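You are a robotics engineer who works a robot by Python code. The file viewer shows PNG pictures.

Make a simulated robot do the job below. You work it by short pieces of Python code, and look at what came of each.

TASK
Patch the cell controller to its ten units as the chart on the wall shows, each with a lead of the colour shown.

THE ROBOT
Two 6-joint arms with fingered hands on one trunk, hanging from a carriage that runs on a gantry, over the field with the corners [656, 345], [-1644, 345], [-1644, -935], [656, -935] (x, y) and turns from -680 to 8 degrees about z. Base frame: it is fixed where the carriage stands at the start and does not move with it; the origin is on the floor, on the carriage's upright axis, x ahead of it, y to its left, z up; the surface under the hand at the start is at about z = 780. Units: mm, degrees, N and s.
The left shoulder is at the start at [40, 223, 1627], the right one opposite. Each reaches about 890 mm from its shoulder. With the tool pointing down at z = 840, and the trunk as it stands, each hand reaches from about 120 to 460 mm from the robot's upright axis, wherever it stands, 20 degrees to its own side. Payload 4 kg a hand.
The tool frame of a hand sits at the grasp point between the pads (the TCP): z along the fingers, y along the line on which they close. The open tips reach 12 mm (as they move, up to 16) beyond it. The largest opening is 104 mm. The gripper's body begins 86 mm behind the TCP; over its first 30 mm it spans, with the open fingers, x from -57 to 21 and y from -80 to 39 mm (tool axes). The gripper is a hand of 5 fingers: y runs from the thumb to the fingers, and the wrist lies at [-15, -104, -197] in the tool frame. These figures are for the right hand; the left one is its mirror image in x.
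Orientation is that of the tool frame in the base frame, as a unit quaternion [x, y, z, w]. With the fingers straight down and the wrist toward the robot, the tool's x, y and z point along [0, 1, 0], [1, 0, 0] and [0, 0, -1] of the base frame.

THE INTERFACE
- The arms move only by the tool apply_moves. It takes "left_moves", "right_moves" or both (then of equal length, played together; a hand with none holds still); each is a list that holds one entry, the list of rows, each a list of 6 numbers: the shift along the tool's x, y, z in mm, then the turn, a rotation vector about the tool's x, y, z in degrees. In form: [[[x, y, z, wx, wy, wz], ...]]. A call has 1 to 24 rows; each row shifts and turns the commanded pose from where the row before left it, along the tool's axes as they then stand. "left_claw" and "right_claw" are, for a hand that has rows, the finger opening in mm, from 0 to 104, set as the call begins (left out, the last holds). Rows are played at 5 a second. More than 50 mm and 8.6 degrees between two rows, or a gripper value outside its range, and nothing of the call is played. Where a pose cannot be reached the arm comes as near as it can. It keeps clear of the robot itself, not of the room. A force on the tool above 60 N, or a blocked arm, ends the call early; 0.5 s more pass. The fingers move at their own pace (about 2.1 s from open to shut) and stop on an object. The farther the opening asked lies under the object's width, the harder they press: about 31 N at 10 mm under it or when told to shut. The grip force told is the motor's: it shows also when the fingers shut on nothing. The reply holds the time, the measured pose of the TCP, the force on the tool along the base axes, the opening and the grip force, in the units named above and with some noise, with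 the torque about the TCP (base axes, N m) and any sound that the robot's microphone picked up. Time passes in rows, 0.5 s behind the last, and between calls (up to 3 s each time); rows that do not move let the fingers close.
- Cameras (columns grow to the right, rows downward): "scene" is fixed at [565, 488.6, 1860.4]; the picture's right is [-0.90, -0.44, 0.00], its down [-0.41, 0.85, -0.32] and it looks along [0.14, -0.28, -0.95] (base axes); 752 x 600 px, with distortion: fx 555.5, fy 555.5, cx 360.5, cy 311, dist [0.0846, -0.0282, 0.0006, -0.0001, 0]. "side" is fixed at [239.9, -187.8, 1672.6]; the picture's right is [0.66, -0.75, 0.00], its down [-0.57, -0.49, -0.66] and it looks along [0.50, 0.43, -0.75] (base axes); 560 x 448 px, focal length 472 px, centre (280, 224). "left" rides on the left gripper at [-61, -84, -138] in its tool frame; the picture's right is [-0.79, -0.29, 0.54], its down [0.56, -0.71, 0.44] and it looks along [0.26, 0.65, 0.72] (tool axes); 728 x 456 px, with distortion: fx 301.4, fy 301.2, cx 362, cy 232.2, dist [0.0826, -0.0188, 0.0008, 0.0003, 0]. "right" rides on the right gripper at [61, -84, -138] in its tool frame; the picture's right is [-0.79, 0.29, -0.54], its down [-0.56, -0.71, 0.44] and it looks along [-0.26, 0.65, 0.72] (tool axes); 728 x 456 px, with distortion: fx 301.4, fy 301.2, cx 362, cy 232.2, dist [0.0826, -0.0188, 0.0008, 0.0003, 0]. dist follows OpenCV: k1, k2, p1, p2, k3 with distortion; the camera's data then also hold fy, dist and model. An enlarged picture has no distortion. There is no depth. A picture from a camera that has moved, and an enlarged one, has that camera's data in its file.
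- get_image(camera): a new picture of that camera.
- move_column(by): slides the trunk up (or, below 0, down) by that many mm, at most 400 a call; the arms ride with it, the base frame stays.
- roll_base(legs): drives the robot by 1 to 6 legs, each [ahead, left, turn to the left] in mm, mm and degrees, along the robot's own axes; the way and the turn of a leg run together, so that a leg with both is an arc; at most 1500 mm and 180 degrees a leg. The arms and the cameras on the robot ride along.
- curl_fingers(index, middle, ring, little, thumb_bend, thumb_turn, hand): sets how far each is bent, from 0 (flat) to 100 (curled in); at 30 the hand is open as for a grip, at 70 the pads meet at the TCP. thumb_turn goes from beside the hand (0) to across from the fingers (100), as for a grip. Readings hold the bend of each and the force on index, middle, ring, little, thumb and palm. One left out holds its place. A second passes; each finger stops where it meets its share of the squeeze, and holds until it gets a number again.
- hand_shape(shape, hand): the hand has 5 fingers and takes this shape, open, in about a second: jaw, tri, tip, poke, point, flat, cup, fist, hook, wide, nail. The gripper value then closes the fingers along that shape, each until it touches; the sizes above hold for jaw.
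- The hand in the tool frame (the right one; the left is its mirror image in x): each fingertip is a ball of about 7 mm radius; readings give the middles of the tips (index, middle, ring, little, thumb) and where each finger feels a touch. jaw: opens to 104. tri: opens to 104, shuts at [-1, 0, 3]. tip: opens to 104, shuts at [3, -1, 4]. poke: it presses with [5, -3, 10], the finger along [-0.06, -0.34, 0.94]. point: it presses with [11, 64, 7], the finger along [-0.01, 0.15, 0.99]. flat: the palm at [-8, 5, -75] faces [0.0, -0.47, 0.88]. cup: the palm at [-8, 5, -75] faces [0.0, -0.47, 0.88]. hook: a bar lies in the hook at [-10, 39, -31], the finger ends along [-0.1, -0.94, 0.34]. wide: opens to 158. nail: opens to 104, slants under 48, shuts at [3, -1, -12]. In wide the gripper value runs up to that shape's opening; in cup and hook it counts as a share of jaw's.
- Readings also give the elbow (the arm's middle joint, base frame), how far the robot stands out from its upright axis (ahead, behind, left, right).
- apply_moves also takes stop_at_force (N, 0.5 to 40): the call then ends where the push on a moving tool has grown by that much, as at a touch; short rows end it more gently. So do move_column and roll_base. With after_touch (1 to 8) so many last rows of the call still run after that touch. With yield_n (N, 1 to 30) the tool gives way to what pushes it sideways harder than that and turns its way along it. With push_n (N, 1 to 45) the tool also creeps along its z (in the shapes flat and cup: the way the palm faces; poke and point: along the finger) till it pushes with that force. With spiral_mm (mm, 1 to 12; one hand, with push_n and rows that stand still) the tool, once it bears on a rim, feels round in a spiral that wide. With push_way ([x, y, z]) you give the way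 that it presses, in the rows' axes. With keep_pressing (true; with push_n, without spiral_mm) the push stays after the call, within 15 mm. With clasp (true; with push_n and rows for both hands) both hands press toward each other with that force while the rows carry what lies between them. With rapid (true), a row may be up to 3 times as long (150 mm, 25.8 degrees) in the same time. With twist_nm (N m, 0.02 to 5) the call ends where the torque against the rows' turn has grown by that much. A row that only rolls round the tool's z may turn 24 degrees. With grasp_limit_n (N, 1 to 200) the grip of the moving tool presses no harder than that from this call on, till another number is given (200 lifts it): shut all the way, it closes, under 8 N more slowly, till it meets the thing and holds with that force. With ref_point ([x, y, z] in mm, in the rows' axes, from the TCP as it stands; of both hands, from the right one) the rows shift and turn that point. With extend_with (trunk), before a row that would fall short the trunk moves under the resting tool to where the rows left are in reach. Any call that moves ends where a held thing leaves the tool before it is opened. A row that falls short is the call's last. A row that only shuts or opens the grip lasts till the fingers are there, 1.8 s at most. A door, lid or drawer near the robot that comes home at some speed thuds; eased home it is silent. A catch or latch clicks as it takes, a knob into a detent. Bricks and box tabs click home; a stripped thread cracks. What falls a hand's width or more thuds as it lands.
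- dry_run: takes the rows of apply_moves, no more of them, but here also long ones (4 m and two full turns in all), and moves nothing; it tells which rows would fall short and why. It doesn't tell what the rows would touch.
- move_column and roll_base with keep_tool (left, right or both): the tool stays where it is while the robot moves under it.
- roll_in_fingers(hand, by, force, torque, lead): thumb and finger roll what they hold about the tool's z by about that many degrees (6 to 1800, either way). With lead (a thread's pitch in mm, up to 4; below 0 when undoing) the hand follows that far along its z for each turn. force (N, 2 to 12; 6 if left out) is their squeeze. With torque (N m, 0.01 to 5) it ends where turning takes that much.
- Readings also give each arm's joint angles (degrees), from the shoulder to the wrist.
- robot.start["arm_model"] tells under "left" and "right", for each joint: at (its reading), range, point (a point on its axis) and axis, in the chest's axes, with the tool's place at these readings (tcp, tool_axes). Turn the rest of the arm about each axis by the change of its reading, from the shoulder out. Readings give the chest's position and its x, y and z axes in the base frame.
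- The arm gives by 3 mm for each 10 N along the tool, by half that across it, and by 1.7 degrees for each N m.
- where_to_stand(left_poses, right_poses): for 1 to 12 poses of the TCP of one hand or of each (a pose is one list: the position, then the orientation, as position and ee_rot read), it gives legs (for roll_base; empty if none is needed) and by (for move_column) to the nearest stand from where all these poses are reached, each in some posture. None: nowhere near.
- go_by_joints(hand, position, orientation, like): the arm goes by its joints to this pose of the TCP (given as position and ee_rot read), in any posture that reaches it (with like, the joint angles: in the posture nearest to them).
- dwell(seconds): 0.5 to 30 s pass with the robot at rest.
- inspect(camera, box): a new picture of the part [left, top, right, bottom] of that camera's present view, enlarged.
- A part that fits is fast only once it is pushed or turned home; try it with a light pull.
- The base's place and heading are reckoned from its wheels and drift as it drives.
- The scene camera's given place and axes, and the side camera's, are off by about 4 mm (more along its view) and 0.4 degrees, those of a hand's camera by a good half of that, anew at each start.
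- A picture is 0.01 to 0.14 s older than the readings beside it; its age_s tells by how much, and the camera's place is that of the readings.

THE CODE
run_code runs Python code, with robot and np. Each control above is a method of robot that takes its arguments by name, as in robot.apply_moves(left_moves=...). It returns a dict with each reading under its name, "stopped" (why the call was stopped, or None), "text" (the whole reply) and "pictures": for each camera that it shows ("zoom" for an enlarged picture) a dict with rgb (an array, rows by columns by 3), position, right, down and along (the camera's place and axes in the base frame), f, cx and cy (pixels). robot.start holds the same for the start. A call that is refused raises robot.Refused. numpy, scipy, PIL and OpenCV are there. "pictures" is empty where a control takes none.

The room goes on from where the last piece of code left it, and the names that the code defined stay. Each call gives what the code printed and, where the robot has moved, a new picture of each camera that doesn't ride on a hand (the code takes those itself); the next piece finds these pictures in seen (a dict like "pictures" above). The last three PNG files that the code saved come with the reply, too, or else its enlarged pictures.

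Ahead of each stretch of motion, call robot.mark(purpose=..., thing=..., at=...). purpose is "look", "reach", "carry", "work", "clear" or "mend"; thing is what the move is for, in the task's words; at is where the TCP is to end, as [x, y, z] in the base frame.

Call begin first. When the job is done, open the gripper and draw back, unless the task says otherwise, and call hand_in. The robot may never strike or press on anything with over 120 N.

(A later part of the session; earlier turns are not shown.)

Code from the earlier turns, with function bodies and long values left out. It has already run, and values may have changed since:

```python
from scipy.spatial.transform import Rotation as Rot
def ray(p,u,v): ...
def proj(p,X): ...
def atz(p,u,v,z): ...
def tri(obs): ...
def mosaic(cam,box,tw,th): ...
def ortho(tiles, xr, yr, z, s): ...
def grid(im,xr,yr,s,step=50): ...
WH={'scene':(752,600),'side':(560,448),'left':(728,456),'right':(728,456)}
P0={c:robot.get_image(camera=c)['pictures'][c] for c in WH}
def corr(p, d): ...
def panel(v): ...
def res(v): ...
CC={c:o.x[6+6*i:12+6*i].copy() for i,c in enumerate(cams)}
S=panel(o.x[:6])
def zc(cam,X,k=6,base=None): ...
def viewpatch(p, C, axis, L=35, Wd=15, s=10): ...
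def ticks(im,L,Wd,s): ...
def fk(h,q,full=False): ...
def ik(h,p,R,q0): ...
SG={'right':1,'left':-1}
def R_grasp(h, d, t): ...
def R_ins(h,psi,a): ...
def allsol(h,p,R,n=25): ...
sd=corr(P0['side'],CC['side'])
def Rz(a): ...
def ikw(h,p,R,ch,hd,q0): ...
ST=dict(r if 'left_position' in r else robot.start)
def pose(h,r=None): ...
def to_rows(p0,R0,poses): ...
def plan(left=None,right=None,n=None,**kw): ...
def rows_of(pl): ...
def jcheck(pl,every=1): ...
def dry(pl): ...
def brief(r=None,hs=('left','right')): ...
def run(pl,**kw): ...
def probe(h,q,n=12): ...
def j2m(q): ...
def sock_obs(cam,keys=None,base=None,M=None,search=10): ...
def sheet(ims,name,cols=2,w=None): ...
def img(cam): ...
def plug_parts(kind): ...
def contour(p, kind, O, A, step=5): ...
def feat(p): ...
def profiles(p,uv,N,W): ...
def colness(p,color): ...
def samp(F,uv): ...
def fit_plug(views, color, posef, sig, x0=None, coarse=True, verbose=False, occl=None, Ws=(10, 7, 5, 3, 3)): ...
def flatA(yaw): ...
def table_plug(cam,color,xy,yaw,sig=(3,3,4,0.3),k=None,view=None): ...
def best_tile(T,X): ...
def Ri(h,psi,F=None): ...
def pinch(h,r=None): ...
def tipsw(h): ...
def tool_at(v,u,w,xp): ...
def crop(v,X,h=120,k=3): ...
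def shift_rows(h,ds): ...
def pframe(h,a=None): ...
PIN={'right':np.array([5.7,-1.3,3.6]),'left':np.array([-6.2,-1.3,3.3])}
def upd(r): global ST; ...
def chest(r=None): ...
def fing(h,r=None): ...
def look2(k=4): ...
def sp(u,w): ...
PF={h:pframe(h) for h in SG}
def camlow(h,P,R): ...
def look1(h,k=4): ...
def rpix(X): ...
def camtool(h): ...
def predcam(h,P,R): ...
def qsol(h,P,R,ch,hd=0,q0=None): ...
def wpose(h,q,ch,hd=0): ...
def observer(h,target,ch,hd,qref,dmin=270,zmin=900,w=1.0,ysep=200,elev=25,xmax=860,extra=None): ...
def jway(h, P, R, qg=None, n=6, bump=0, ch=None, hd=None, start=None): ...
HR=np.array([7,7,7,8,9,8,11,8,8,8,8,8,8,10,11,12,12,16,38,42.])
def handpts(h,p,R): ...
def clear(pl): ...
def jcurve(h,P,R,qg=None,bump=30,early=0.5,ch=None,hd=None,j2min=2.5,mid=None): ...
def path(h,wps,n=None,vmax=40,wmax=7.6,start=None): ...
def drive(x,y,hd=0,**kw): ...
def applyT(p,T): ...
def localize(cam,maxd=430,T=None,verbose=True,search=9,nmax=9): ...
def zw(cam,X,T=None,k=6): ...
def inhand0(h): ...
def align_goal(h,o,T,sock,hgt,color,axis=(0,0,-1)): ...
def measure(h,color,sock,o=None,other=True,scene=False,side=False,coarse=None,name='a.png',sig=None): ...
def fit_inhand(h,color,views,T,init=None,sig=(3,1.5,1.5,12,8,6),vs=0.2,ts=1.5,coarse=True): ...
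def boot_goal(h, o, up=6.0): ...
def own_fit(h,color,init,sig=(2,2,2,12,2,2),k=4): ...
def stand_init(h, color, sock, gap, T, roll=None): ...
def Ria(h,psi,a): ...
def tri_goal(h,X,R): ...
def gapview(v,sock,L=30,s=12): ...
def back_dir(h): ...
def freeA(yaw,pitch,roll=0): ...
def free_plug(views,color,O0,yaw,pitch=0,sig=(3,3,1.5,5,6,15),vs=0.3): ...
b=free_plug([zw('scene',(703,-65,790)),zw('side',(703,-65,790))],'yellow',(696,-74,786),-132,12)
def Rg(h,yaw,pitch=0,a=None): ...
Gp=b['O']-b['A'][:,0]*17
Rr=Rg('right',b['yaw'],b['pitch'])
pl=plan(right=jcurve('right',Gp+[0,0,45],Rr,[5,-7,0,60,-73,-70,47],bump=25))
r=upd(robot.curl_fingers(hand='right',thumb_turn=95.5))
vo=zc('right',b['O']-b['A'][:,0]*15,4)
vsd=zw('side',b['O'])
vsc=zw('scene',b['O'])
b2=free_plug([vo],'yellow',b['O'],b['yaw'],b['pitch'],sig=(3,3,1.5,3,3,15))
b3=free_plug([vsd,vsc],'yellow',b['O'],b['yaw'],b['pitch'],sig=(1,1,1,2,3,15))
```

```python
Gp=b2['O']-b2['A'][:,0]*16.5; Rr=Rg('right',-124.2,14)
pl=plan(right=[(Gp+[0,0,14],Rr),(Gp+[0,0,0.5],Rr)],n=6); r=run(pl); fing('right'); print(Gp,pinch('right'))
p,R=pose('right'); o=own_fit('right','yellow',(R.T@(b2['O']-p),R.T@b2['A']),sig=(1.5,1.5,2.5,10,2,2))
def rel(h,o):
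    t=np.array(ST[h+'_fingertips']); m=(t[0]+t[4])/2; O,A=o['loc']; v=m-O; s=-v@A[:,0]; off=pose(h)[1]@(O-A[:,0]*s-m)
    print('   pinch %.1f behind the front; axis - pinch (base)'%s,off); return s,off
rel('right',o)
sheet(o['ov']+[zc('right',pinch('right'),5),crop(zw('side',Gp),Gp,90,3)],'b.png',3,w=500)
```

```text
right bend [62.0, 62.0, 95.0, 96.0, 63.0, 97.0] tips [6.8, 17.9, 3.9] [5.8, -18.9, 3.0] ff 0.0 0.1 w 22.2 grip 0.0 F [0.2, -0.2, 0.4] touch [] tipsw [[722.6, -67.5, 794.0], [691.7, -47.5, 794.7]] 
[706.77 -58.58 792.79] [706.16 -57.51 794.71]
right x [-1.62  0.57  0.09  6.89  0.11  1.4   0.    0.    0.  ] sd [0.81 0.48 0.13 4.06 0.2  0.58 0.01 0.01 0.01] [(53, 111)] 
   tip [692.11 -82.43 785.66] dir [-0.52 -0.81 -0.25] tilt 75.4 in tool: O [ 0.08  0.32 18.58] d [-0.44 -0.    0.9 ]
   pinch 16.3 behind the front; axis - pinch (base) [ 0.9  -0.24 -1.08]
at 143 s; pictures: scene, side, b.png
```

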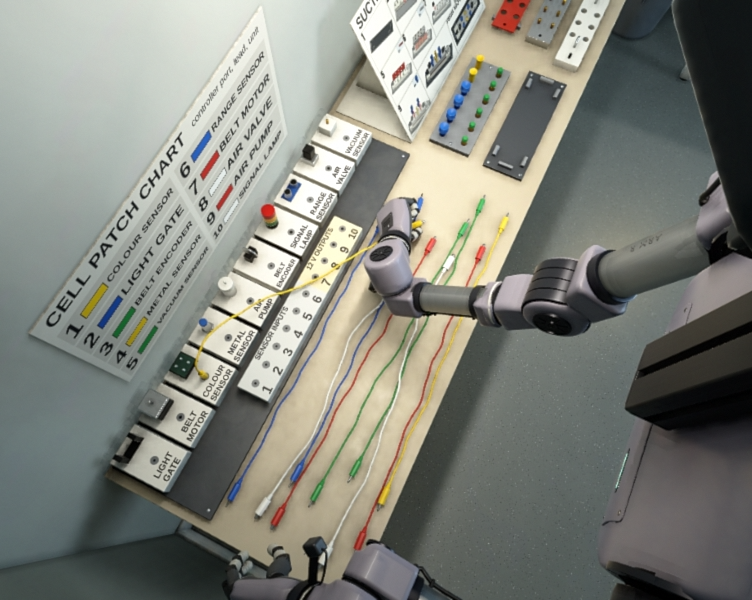

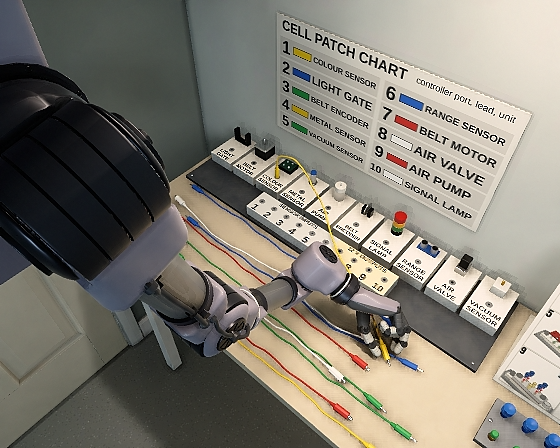

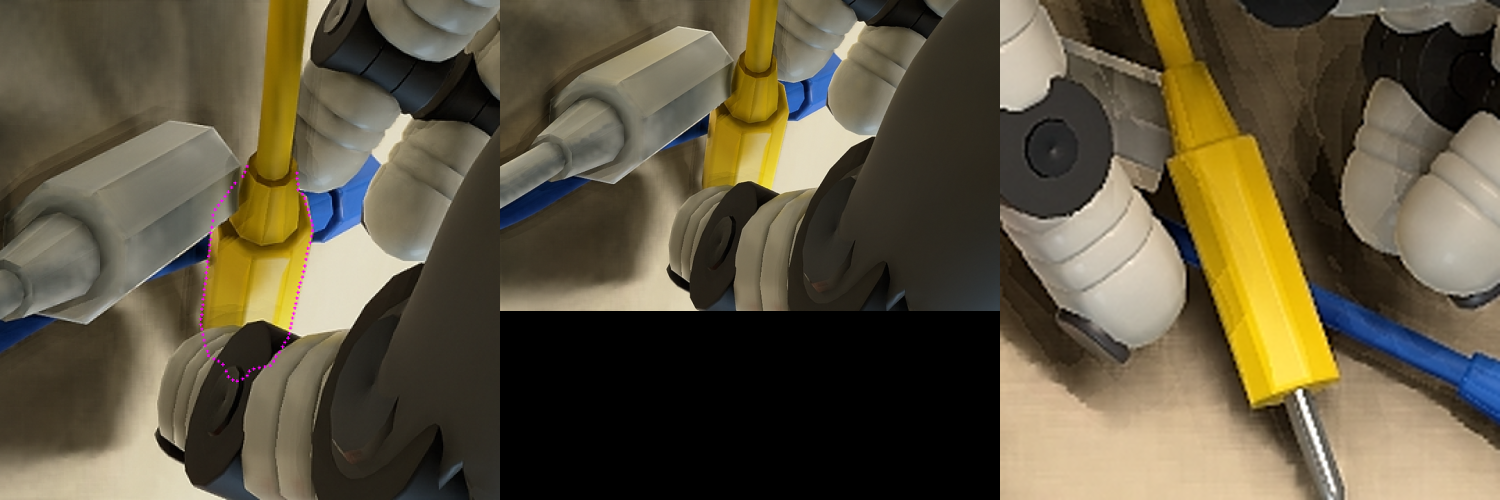

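```python
r=upd(robot.apply_moves(right_moves=shift_rows('right',[[0.5,0,-1.3]]))); print(pinch('right'))
r=upd(robot.curl_fingers(hand='right',index=71,thumb_bend=69)); fing('right')
p,R=pose('right'); o=own_fit('right','yellow',o['loc'],sig=(1.5,1.5,2,10,4,4)); rel('right',o)
sheet(o['ov']+[zc('right',pinch('right'),5),crop(zw('side',Gp),Gp,90,3)],'a.png',3,w=500)
```

```text
[707.26 -57.31 793.61]
  right bend [67.0, 62.0, 95.0, 96.0, 67.0, 99.0] tips [5.4, 9.6, 4.7] [5.7, -12.1, 2.7] ff 8.4 8.5 w 6.3 grip 7.9 F [-1.3, 0.3, 0.5] touch [[6.9, 4.1, 4.6], [6.0, -6.7, 3.3]] tipsw [[716.0, -64.3, 793.5], [698.7, -51.1, 794.2]] 
right x [ 0.53 -1.05 -0.15 -1.08  1.42 -1.67  0.    0.    0.  ] sd [1.   0.62 0.26 4.72 0.25 0.83 0.01 0.01 0.01] [(38, 112)] 
   tip [691.78 -81.64 783.35] dir [-0.54 -0.79 -0.28] tilt 73.7 in tool: O [ 0.63 -1.09 19.43] d [-0.42 -0.03  0.91]
   pinch 16.3 behind the front; axis - pinch (base) [ 0.84  0.13 -1.98]
at 145 s; pictures: scene, side, a.png
```

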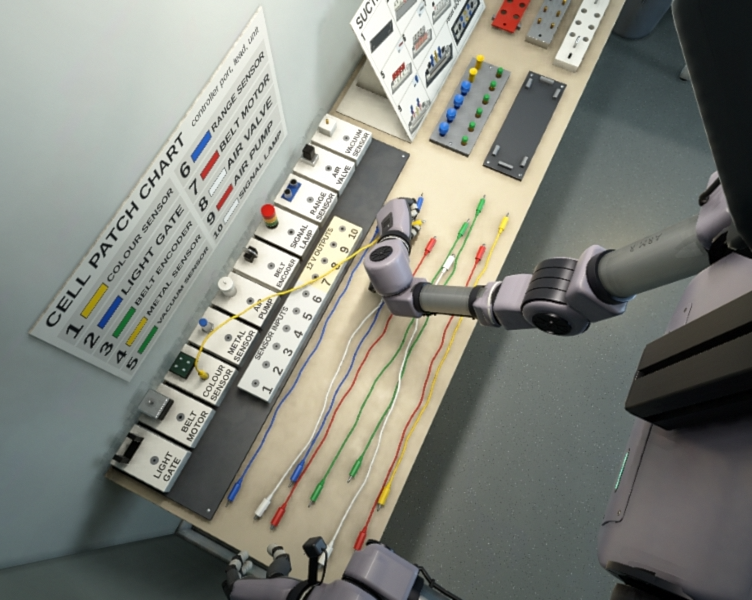

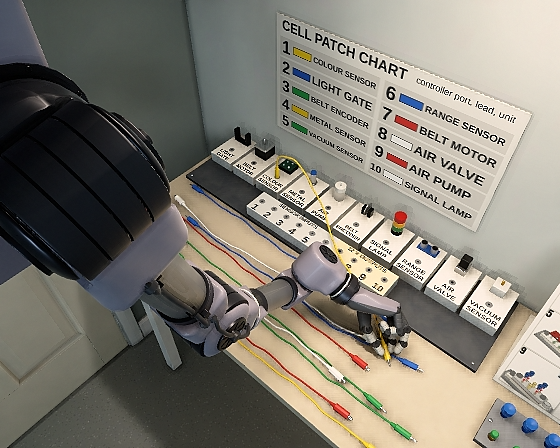

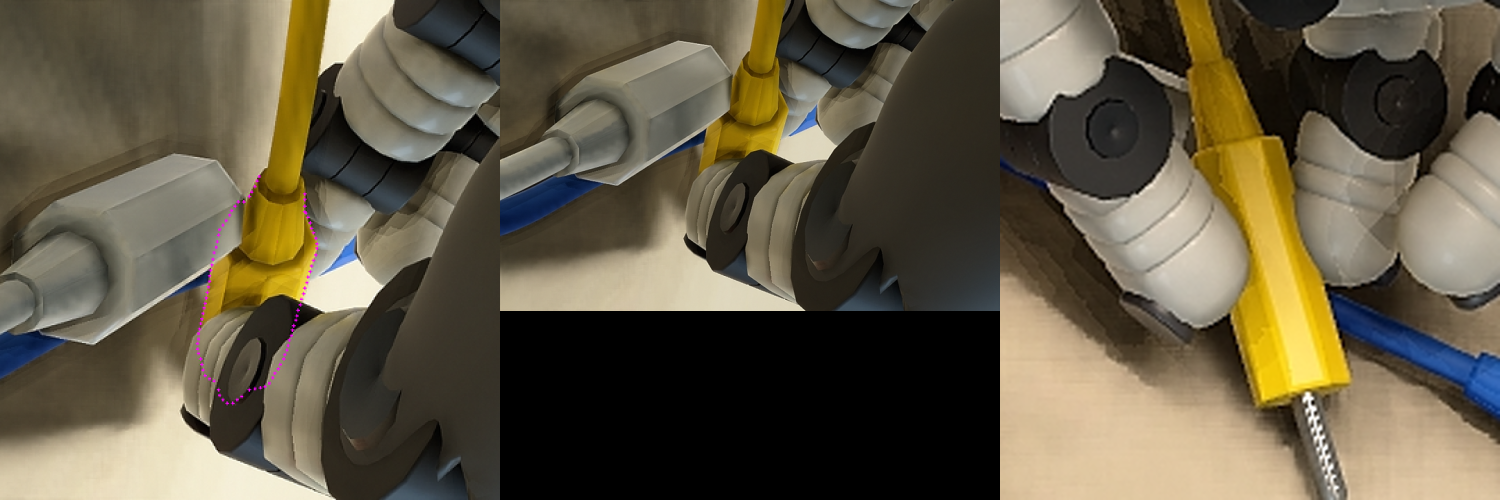

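```python
chF=(160,341,1390); hdF=7.5
for z,ps,a in ((22,95,30),(60,95,30),(22,100,10),(22,110,10),(22,100,15)): print(z,ps,a,qsol('right',S['p1']+[0,0,z],Ria('right',ps,a),chF,hdF,[25,-10,0,40,20,-30,10]))
PoL,RoL,qoL=observer('left',S['p1']+[0,0,15],chF,hdF,[10,0,0,60,20,-45,40],ysep=170)
def relpose(P,R,chA,hA,chB,hB):
    # a pose planned at stand A, as it is when the robot stands at B
    M=Rz(hB-hA); return M@(np.array(P,float)-chA)+chB,M@R
for st in [((290,302,1432),0),((30,341,1432),7.5)]:
    P,R=relpose(PoL,RoL,np.array(chF),hdF,np.array(st[0]),st[1]); A=handpts('left',P-R@PIN['left'],R); print(st,P,(A+HR[:,None]).max(0))
for P,ps,a in [((440,370,930),100,45),((450,390,930),100,60),((460,380,930),110,50)]:
    print(P,qsol('right',np.array(P,float),Ria('right',ps,a),(30,341,1432),7.5,[-20,-5,0,90,40,-50,10]))
print(atz(sd,5,155,1050), tri([(sd,2,152),(applyT(corr(P0['left'],CC['left']),(np.eye(3),np.zeros(3))),0,0)]) if False else '')
o_,d_=ray(sd,3,155); print('door handle on wall y=790',o_+d_*(790-o_[1])/d_[1])
```

```text
22 95 30 [ 38. -12.  35.  18. -31.   5.] j2m 6.6 err 0.0
60 95 30 [ 34. -13.  49.  13. -41.  10.] j2m 3.9 err 0.0
22 100 10 [ 41. -17.  29. -15. -31.  18.] j2m 2.5 err 0.0
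22 110 10 [ 44. -15.  26.   1. -33.  -3.] j2m 5.2 err 0.0
22 100 15 [ 40. -16.  31.  -5. -32.  12.] j2m 3.7 err 0.0
observer left [ 13.  -2.  75.  30. -22.  15.] pinch [774. 593. 900.] cam [ 638.  585. 1008.] wrist [625. 650. 966.] uv [669. 393.] dist 325 pin dir [ 0.39 -0.17 -0.91] cost 0.7
((290, 302, 1432), 0) [931.27 471.29 941.82] [ 953.72  601.18 1070.74]
((30, 341, 1432), 7.5) [643.68 592.54 941.82] [ 663.6   696.9  1070.74]
(440, 370, 930) [-13. -17. 108.  30. -60.  -3.] j2m -6.1 err 0.0
(450, 390, 930) [-10. -11. 100.  51. -55.  -2.] j2m 0.3 err 0.0
(460, 380, 930) [ -4. -10. 100.  43. -65.  -6.] j2m 1.1 err 0.0
[ 429.63  711.08 1050.  ] 
door handle on wall y=790 [442.67 790.   997.6 ]
at 145 s; pictures: none, as the robot has not moved
```

```python
chI=np.array([40,341,1432.]); c0,h0=chest()
Pr_,Rr_=relpose((485,378,935),Ria('right',108,52),chI,7.5,c0,h0)
Pl_,Rl_=np.array([690,560,945.]),Ri('left',50)
pl=plan(right=jcurve('right',Pr_,Rr_,[-4,-8,0,95,43,-62,-6],bump=45,early=0.45),left=[(Pl_,Rl_)]); dry(pl); clear(pl)
print(np.array([np.r_[p,np.linalg.norm(p-[923,419,880])] for p,R in pl['right']])[::2])
P,R=relpose(Pl_,Rl_,c0,h0,chI,7.5); print(P,(handpts('left',P-R@PIN['left'],R)+HR[:,None]).max(0))
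```

```text
left 17 rows; end q [-22.  -4. 117. -12. -50.  50.] margin 19 err 0.0 min|q6| 47 max step 1
  right 17 rows; end q [ -3.  -9.  98.  45. -64.  -3.] margin 14 err 0.0 min|q6| 64 max step 12
  dry: every row is in reach
left fingertips at the last pose, as now bent (base frame): [[708.0, 574.0, 945.0], [697.0, 586.0, 939.0], [648.0, 598.0, 983.0], [635.0, 609.0, 981.0], [671.0, 552.0, 942.0]]
right fingertips at the last pose, as now bent (base frame): [[745.0, 285.0, 933.0], [755.0, 276.0, 921.0], [738.0, 216.0, 944.0], [739.0, 201.0, 936.0], [725.0, 280.0, 933.0]]
  left lowest 924 lowest over panel 9999 max x 715 y 494..701
  right lowest 800 lowest over panel 9999 max x 783 y -87..293
  hands apart 260; pinch distance max 693
[[707.64 -60.29 814.53 529.51]
 [708.89 -55.17 855.2  520.86]
 [711.93 -30.43 876.9  496.53]
 [715.62   7.92 890.5  460.54]
 [719.75  56.15 900.56 416.4 ]
 [724.17 111.17 909.13 367.62]
 [728.77 170.4  917.29 317.67]
 [733.44 231.49 925.76 270.53]
 [736.94 276.9  932.65 239.97]]
[405.62 647.15 945.1 ] [ 426.28  730.57 1152.61]
at 145 s; pictures: scene, side
```

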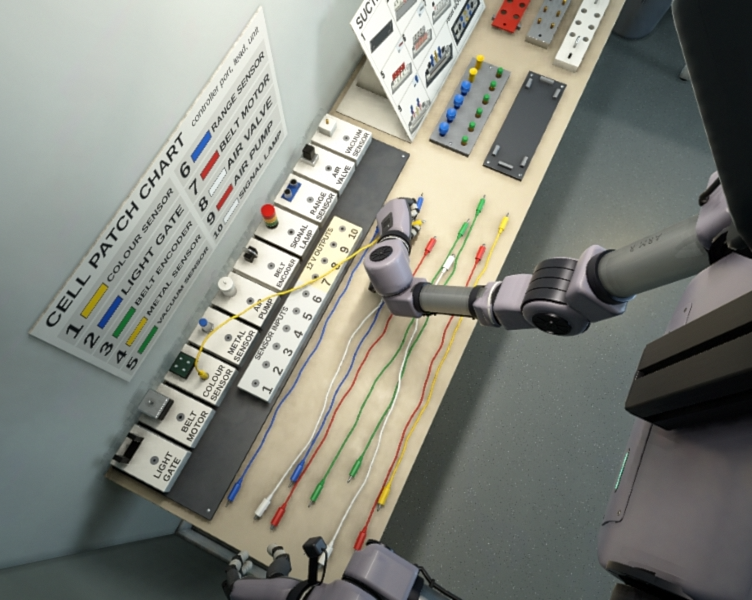

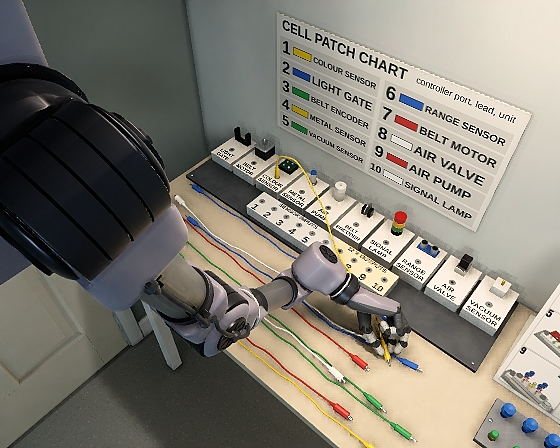

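```python
robot.mark(purpose='carry',thing='yellow lead, second plug to port 1, slack toward the front',at=[485,378,935])
Pl_,Rl_=np.array([705,520,945.]),Ri('left',62)
pl=plan(right=jcurve('right',Pr_,Rr_,[-4,-8,0,95,43,-62,-6],bump=45,early=0.55),left=[(Pl_,Rl_)],n=19); dry(pl); clear(pl)
r=run(pl); fing('right')
if not r['stopped']:
    r=drive(40,341,7.5); brief(); fing('right')
sheet([img('left'),img('right')],'a.png')
```

```text
left 19 rows; end q [-18.  -6. 117.  -2. -53.  34.] margin 17 err 0.0 min|q6| 47 max step 2
  right 19 rows; end q [ -3.  -9.  98.  45. -64.  -3.] margin 14 err 0.0 min|q6| 64 max step 11
  dry: every row is in reach
left fingertips at the last pose, as now bent (base frame): [[725.0, 530.0, 945.0], [718.0, 544.0, 939.0], [672.0, 565.0, 983.0], [661.0, 579.0, 981.0], [685.0, 516.0, 942.0]]
right fingertips at the last pose, as now bent (base frame): [[745.0, 285.0, 933.0], [755.0, 276.0, 921.0], [738.0, 216.0, 944.0], [739.0, 201.0, 936.0], [725.0, 280.0, 933.0]]
  left lowest 924 lowest over panel 9999 max x 737 y 473..700
  right lowest 797 lowest over panel 9999 max x 783 y -87..293
  hands apart 220; pinch distance max 692
  right bend [66.0, 62.0, 95.0, 96.0, 67.0, 99.0] tips [5.3, 10.1, 4.5] [5.6, -11.3, 3.2] ff 8.9 8.3 w 5.6 grip 9.0 F [0.5, 0.3, -0.1] touch [[7.2, 6.0, 4.5], [7.8, -5.5, 3.8]] tipsw [[746.1, 285.5, 932.3], [725.0, 281.3, 932.9]] 
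t 151.9 stopped: None base [38.4, 321.1, 7.4] chest z 1431.6 {}
  left [420.4, 599.9, 946.2] F [0.0, 0.5, -0.1] w 27.7 grip 0.1 tips [-6.8, 20.8, 4.2] [0.0, -21.6, 2.7] ff [0.0, 0.1, 0.0, 0.1, 0.0, 0.0] q [-18.  -6. 117.  -2. -53.  34.]
  right [485.8, 357.2, 931.0] F [-0.3, 0.0, -0.2] w 5.6 grip 8.6 tips [5.3, 10.1, 4.5] [5.6, -11.3, 3.2] ff [8.8, 0.0, 0.0, 0.0, 8.3, 0.0] q [ -3.  -9.  98.  45. -63.  -4.]
  right bend [66.0, 62.0, 95.0, 96.0, 68.0, 99.0] tips [5.3, 10.1, 4.5] [5.6, -11.3, 3.2] ff 8.8 8.3 w 5.6 grip 8.6 F [-0.3, 0.0, -0.2] touch [[7.2, 5.8, 5.4], [6.7, -5.3, 3.6]] tipsw [[493.5, 366.6, 932.7], [473.2, 359.7, 933.2]]
at 152 s; pictures: scene, side, a.png
```

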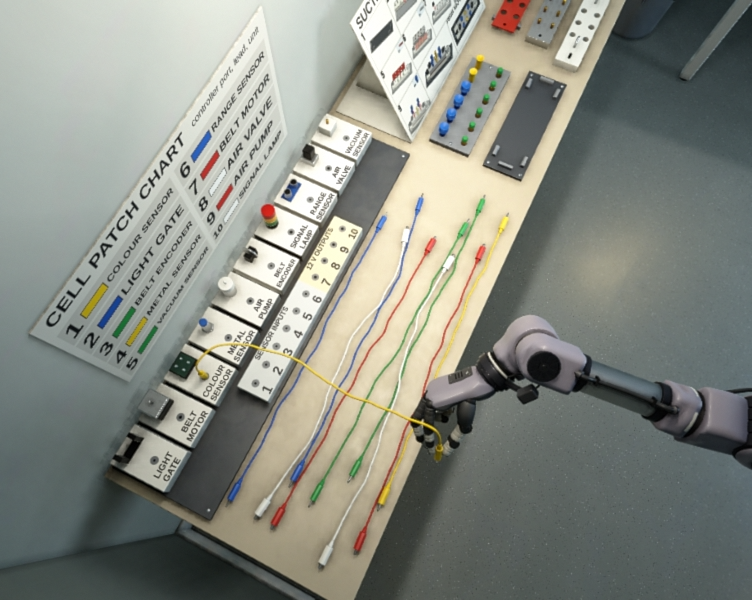

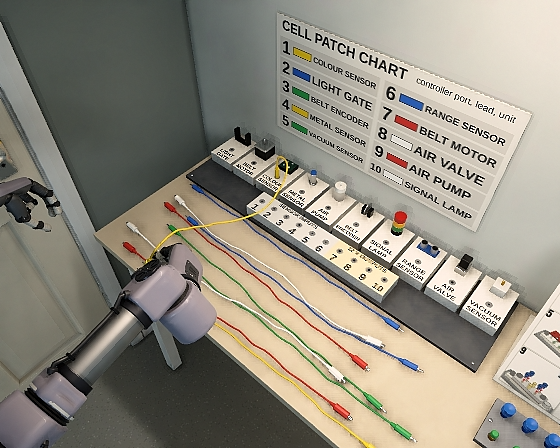

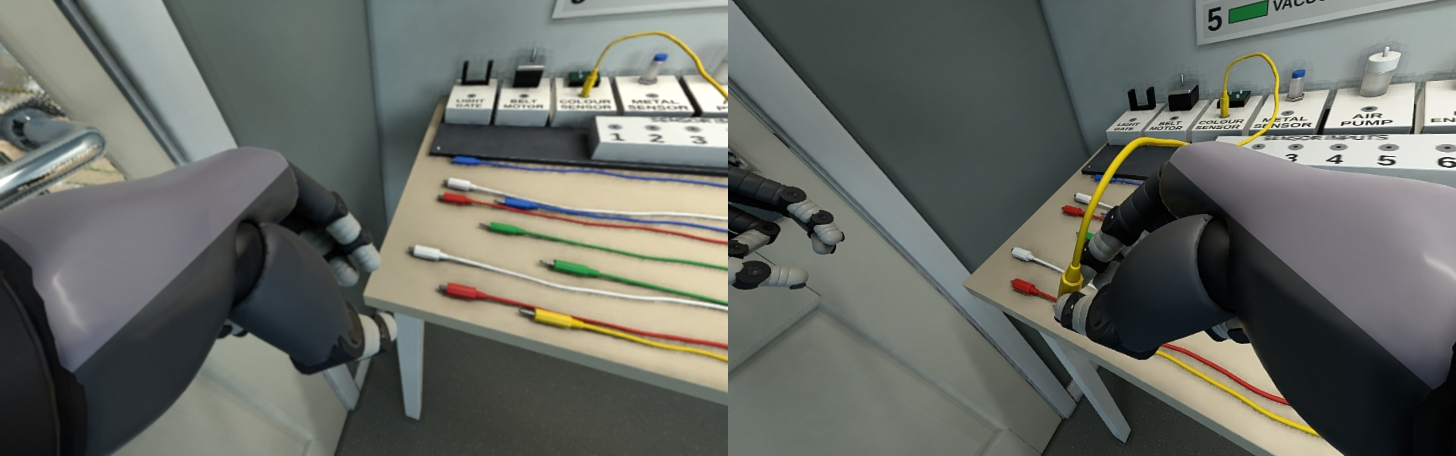

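```python
def drive(x,y,hd=0,**kw):
    (bx,by,_),bh=chest(); t=np.radians(hd-bh); d=Rz(bh+(hd-bh)/2).T@np.array([x-bx,y-by,0])
    return upd(robot.roll_base(legs=[[float(d[0]),float(d[1]),float(hd-bh)]],**kw))
def column(z): return upd(robot.move_column(by=float(z-chest()[0][2])))
robot.mark(purpose='carry',thing='yellow lead, second plug to port 1',at=(S['p1']+[0,0,60]).tolist())
r=drive(160,341,7.5); r=column(1390); brief(); fing('right'); print(chest())
p,R=pose('right'); o=fit_inhand('right','yellow',[zc('right',pinch('right')+[0,0,8],4),zw('scene',pinch('right'))],(np.eye(3),np.zeros(3)),init=o['loc'],sig=(1.5,1,1,10,8,4),ts=3); sheet(o['ov'],'b.png')
PoL,RoL,qoL=observer('left',S['p1']+[0,0,15],*chest(),[10,0,0,60,20,-45,40],ysep=190)
pl=plan(right=jcurve('right',S['p1']+[-4,0,62],Ria('right',97,30),[34,-13,0,49,13,-41,10],bump=8),left=jcurve('left',PoL,RoL,qoL,bump=10)); dry(pl); clear(pl)
print(np.array([p for p,R in pl['right']])[::2])
```

```text
t 154.9 stopped: None base [158.3, 336.3, 7.7] chest z 1392.2 {}
  left [541.0, 616.0, 905.3] F [-0.3, 0.4, 0.3] w 27.7 grip 0.0 tips [-6.8, 20.8, 4.2] [0.0, -21.6, 2.7] ff [0.0, 0.1, 0.0, 0.1, 0.0, 0.1] q [-18.  -6. 117.  -2. -52.  34.]
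  right [605.4, 374.2, 888.9] F [0.4, 0.6, -1.4] w 5.4 grip 8.3 tips [5.3, 10.1, 4.5] [5.6, -11.3, 3.2] ff [8.6, 0.0, 0.1, 0.0, 8.0, 0.1] q [ -3.  -9.  97.  46. -63.  -4.]
  right bend [66.0, 62.0, 95.0, 96.0, 68.0, 99.0] tips [5.3, 10.1, 4.5] [5.6, -11.3, 3.2] ff 8.6 8.0 w 5.4 grip 8.3 F [0.4, 0.6, -1.4] touch [[7.3, 4.3, 5.9], [7.2, -5.6, 5.5]] tipsw [[613.1, 383.6, 890.6], [592.8, 376.7, 891.1]] 
(array([ 158.4,  340.2, 1392.2]), 7.660143269720456)
right x [-1.55  1.51  0.05 -3.17 -1.92 -3.76 -0.25  2.28 -1.04] sd [0.74 0.52 0.2  2.21 0.28 0.39 0.45 0.73 2.88] [(55, 126), (34, 59)] 
   tip [597.72 395.77 865.02] dir [-0.2   0.4  -0.89] tilt 26.7 in tool: O [ 0.67 -0.77 17.71] d [-0.43 -0.1   0.9 ]
observer left [ 12.  -3.  75.  29. -22.  14.] pinch [770. 591. 900.] cam [ 634.  581. 1008.] wrist [622. 647. 968.] uv [669. 381.] dist 325 pin dir [ 0.38 -0.15 -0.91] cost 0.7
  left 8 rows; end q [ 12.  -3.  75.  29. -22.  14.] margin 17 err 0.0 min|q6| 22 max step 8
  right 8 rows; end q [ 34. -13.  50.  15. -42.   7.] margin 10 err 0.0 min|q6| 42 max step 10
  dry: every row is in reach
left fingertips at the last pose, as now bent (base frame): [[787.0, 602.0, 905.0], [783.0, 614.0, 894.0], [725.0, 640.0, 913.0], [716.0, 652.0, 905.0], [752.0, 585.0, 889.0]]
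right fingertips at the last pose, as now bent (base frame): [[840.0, 391.0, 883.0], [850.0, 377.0, 876.0], [827.0, 332.0, 919.0], [827.0, 314.0, 917.0], [820.0, 387.0, 884.0]]
  left lowest 885 lowest over panel 9999 max x 790 y 551..700
  right lowest 875 lowest over panel 877 max x 873 y 142..398
  hands apart 191; pinch distance max 273
[[621.66 367.66 894.63]
 [692.21 344.98 894.71]
 [764.62 330.52 889.65]
 [813.43 374.89 885.56]]
at 155 s; pictures: scene, side, b.png
```

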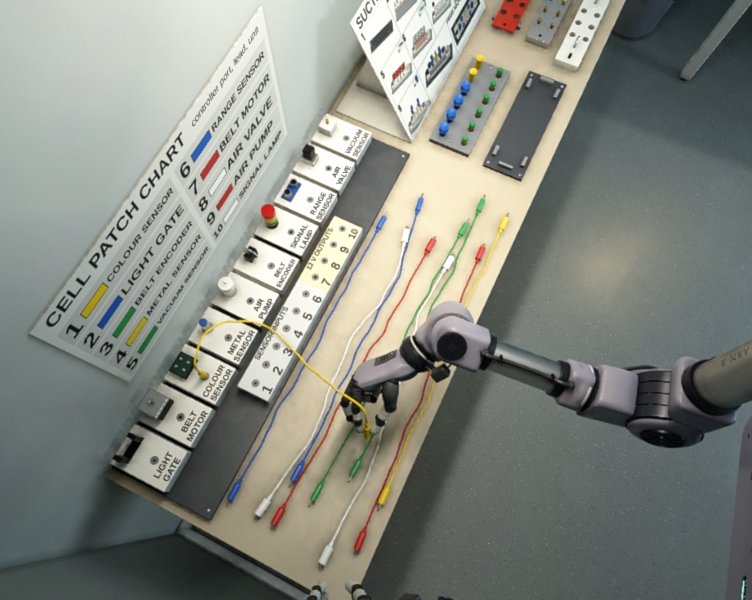

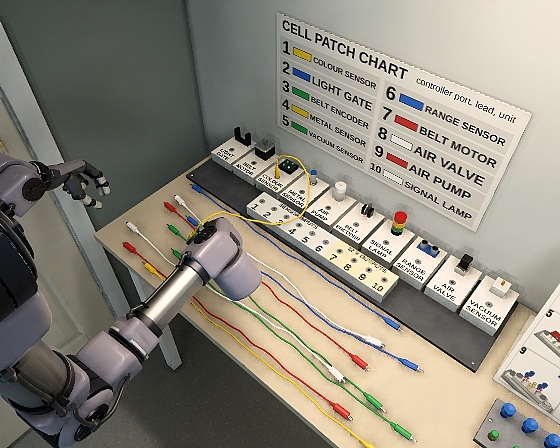

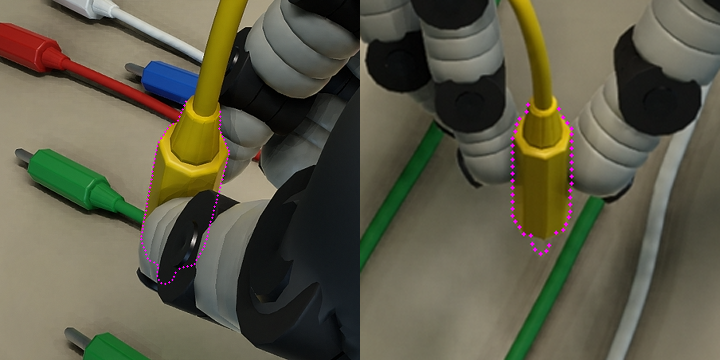

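```python
Pn=S['p1']+[-4,0,60]; Rn=Ria('right',97,27)
pl=plan(right=[(0.5*(pinch('right')+Pn)+[0,-22,8],Rot.from_matrix(np.array([pose('right')[1],Rn])).mean().as_matrix()),(Pn,Rn)],left=jcurve('left',PoL,RoL,qoL,bump=10),n=10); dry(pl); clear(pl)
r=run(pl); brief(); fing('right')
I0=(np.eye(3),np.zeros(3)); TT={'left':I0,'right':I0}
o=measure('right','yellow','p1',o,scene=True,sig=(1.5,1,1,10,8,5),name='b.png'); sheet([img('left'),img('right')],'a.png')
```

```text
left 10 rows; end q [ 12.  -3.  75.  29. -22.  14.] margin 17 err 0.0 min|q6| 22 max step 6
  right 10 rows; end q [ 34. -14.  49.  10. -42.   9.] margin 9 err 0.0 min|q6| 42 max step 10
  dry: every row is in reach
left fingertips at the last pose, as now bent (base frame): [[787.0, 602.0, 905.0], [783.0, 614.0, 894.0], [725.0, 640.0, 913.0], [716.0, 652.0, 905.0], [752.0, 585.0, 889.0]]
right fingertips at the last pose, as now bent (base frame): [[840.0, 391.0, 881.0], [850.0, 377.0, 875.0], [827.0, 333.0, 920.0], [827.0, 316.0, 919.0], [820.0, 387.0, 882.0]]
  left lowest 885 lowest over panel 9999 max x 790 y 551..700
  right lowest 869 lowest over panel 875 max x 873 y 143..398
  hands apart 191; pinch distance max 254
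t 155.9 stopped: stopped in row 3 (right hand): the held thing left the tool; the commanded pose is now the measured one base [158.1, 336.3, 7.7] chest z 1392.1 {}
  left [552.8, 614.9, 910.1] F [0.0, 0.0, -0.3] w 27.7 grip 0.0 tips [-6.8, 20.8, 4.2] [0.0, -21.6, 2.7] ff [0.0, 0.1, 0.0, 0.1, 0.1, 0.1] q [-17.  -6. 116.   0. -50.  33.]
  right [622.3, 368.5, 889.5] F [0.7, 0.1, -0.3] w 0.1 grip 0.0 tips [6.1, 1.2, 1.7] [4.6, -12.0, 4.2] ff [0.0, 0.0, 0.0, 0.0, 0.1, 0.0] q [ -1.  -9.  96.  44. -63.  -3.]
  > left joints allow a turn about the tool's z of: [170.0, -10.0]
  > right joints allow a turn about the tool's z of: [0.0, -100.0]
  > stopped in row 3 (right hand): the held thing left the tool; the commanded pose is now the measured one
  right bend [72.0, 62.0, 95.0, 96.0, 69.0, 98.0] tips [6.1, 1.2, 1.7] [4.6, -12.0, 4.2] ff 0.0 0.1 w 0.1 grip 0.0 F [0.7, 0.1, -0.3] touch [] tipsw [[622.0, 373.8, 893.2], [609.1, 371.2, 890.2]] stopped in row 3 (right hand): the held thing left the tool; the commanded pose is now the measured one
right 8 marks, residual med 0.02 max 0.05 panel-odom at pinch [-1.28  3.02 -0.55] rot [ 0.15  0.17 -0.08]
left only 0 marks
right x [-0.28  0.14 -0.27  0.01  8.95  1.73  0.    0.    0.  ] sd [1.44 0.94 0.97 9.98 2.08 2.49 1.5  1.5  1.5 ] [(5, 119), (0, 69)] 
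   tip [614.48 394.96 868.21] dir [-0.18  0.53 -0.83] tilt 33.8 in tool: O [ 3.37  0.28 18.58] d [-0.29 -0.05  0.95]
   tip - socket [-218.19    5.64   46.23]
at 156 s; pictures: scene, side, b.png, a.png
```

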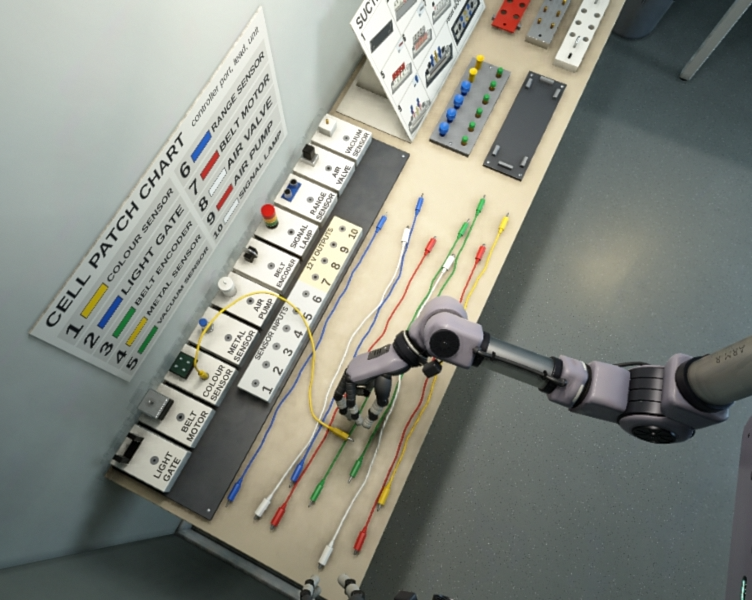

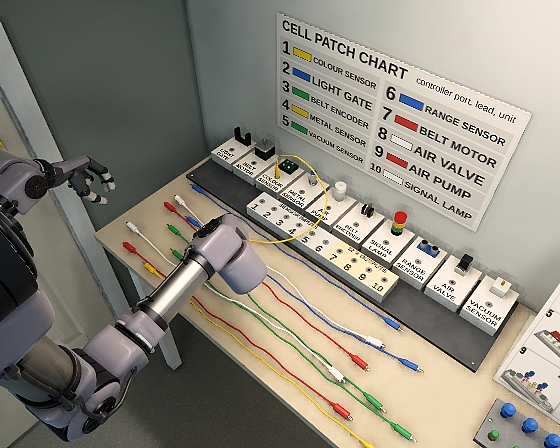

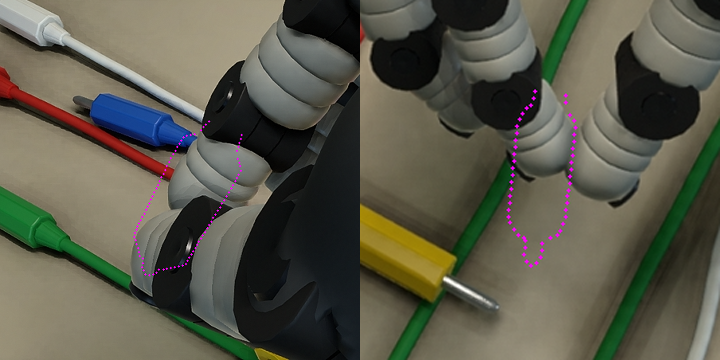

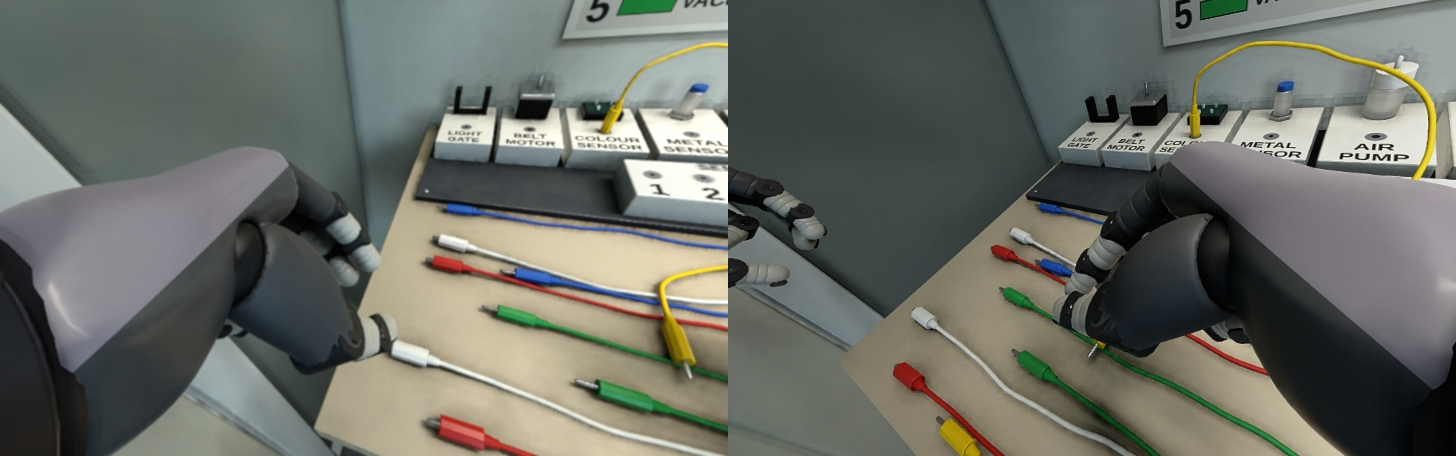

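```python
def overview(name='a.png',xr=(490,1010),yr=(-260,680),z=786,s=1.6,cams=('scene',)):
    out=[]
    for cam in cams:
        b=corr(img(cam),CC[cam]); cs=proj(b,np.array([[x,y,z] for x in xr for y in yr])); W,H=WH[cam]
        box=[max(0,cs[:,0].min()),max(0,cs[:,1].min()),min(W,cs[:,0].max()),min(H,cs[:,1].max())]
        T=[corr(t,CC[cam]) for t in mosaic(cam,box,W/4,H/4)]
        out.append(grid(ortho(T,xr,yr,z,s),xr,yr,s))
    sheet(out,name,1); return out
o=overview(cams=('scene','side'))
sheet([img('left'),img('right'),img('scene'),img('side')],'b.png',2)
```

```text
at 156 s; pictures: a.png, b.png
```

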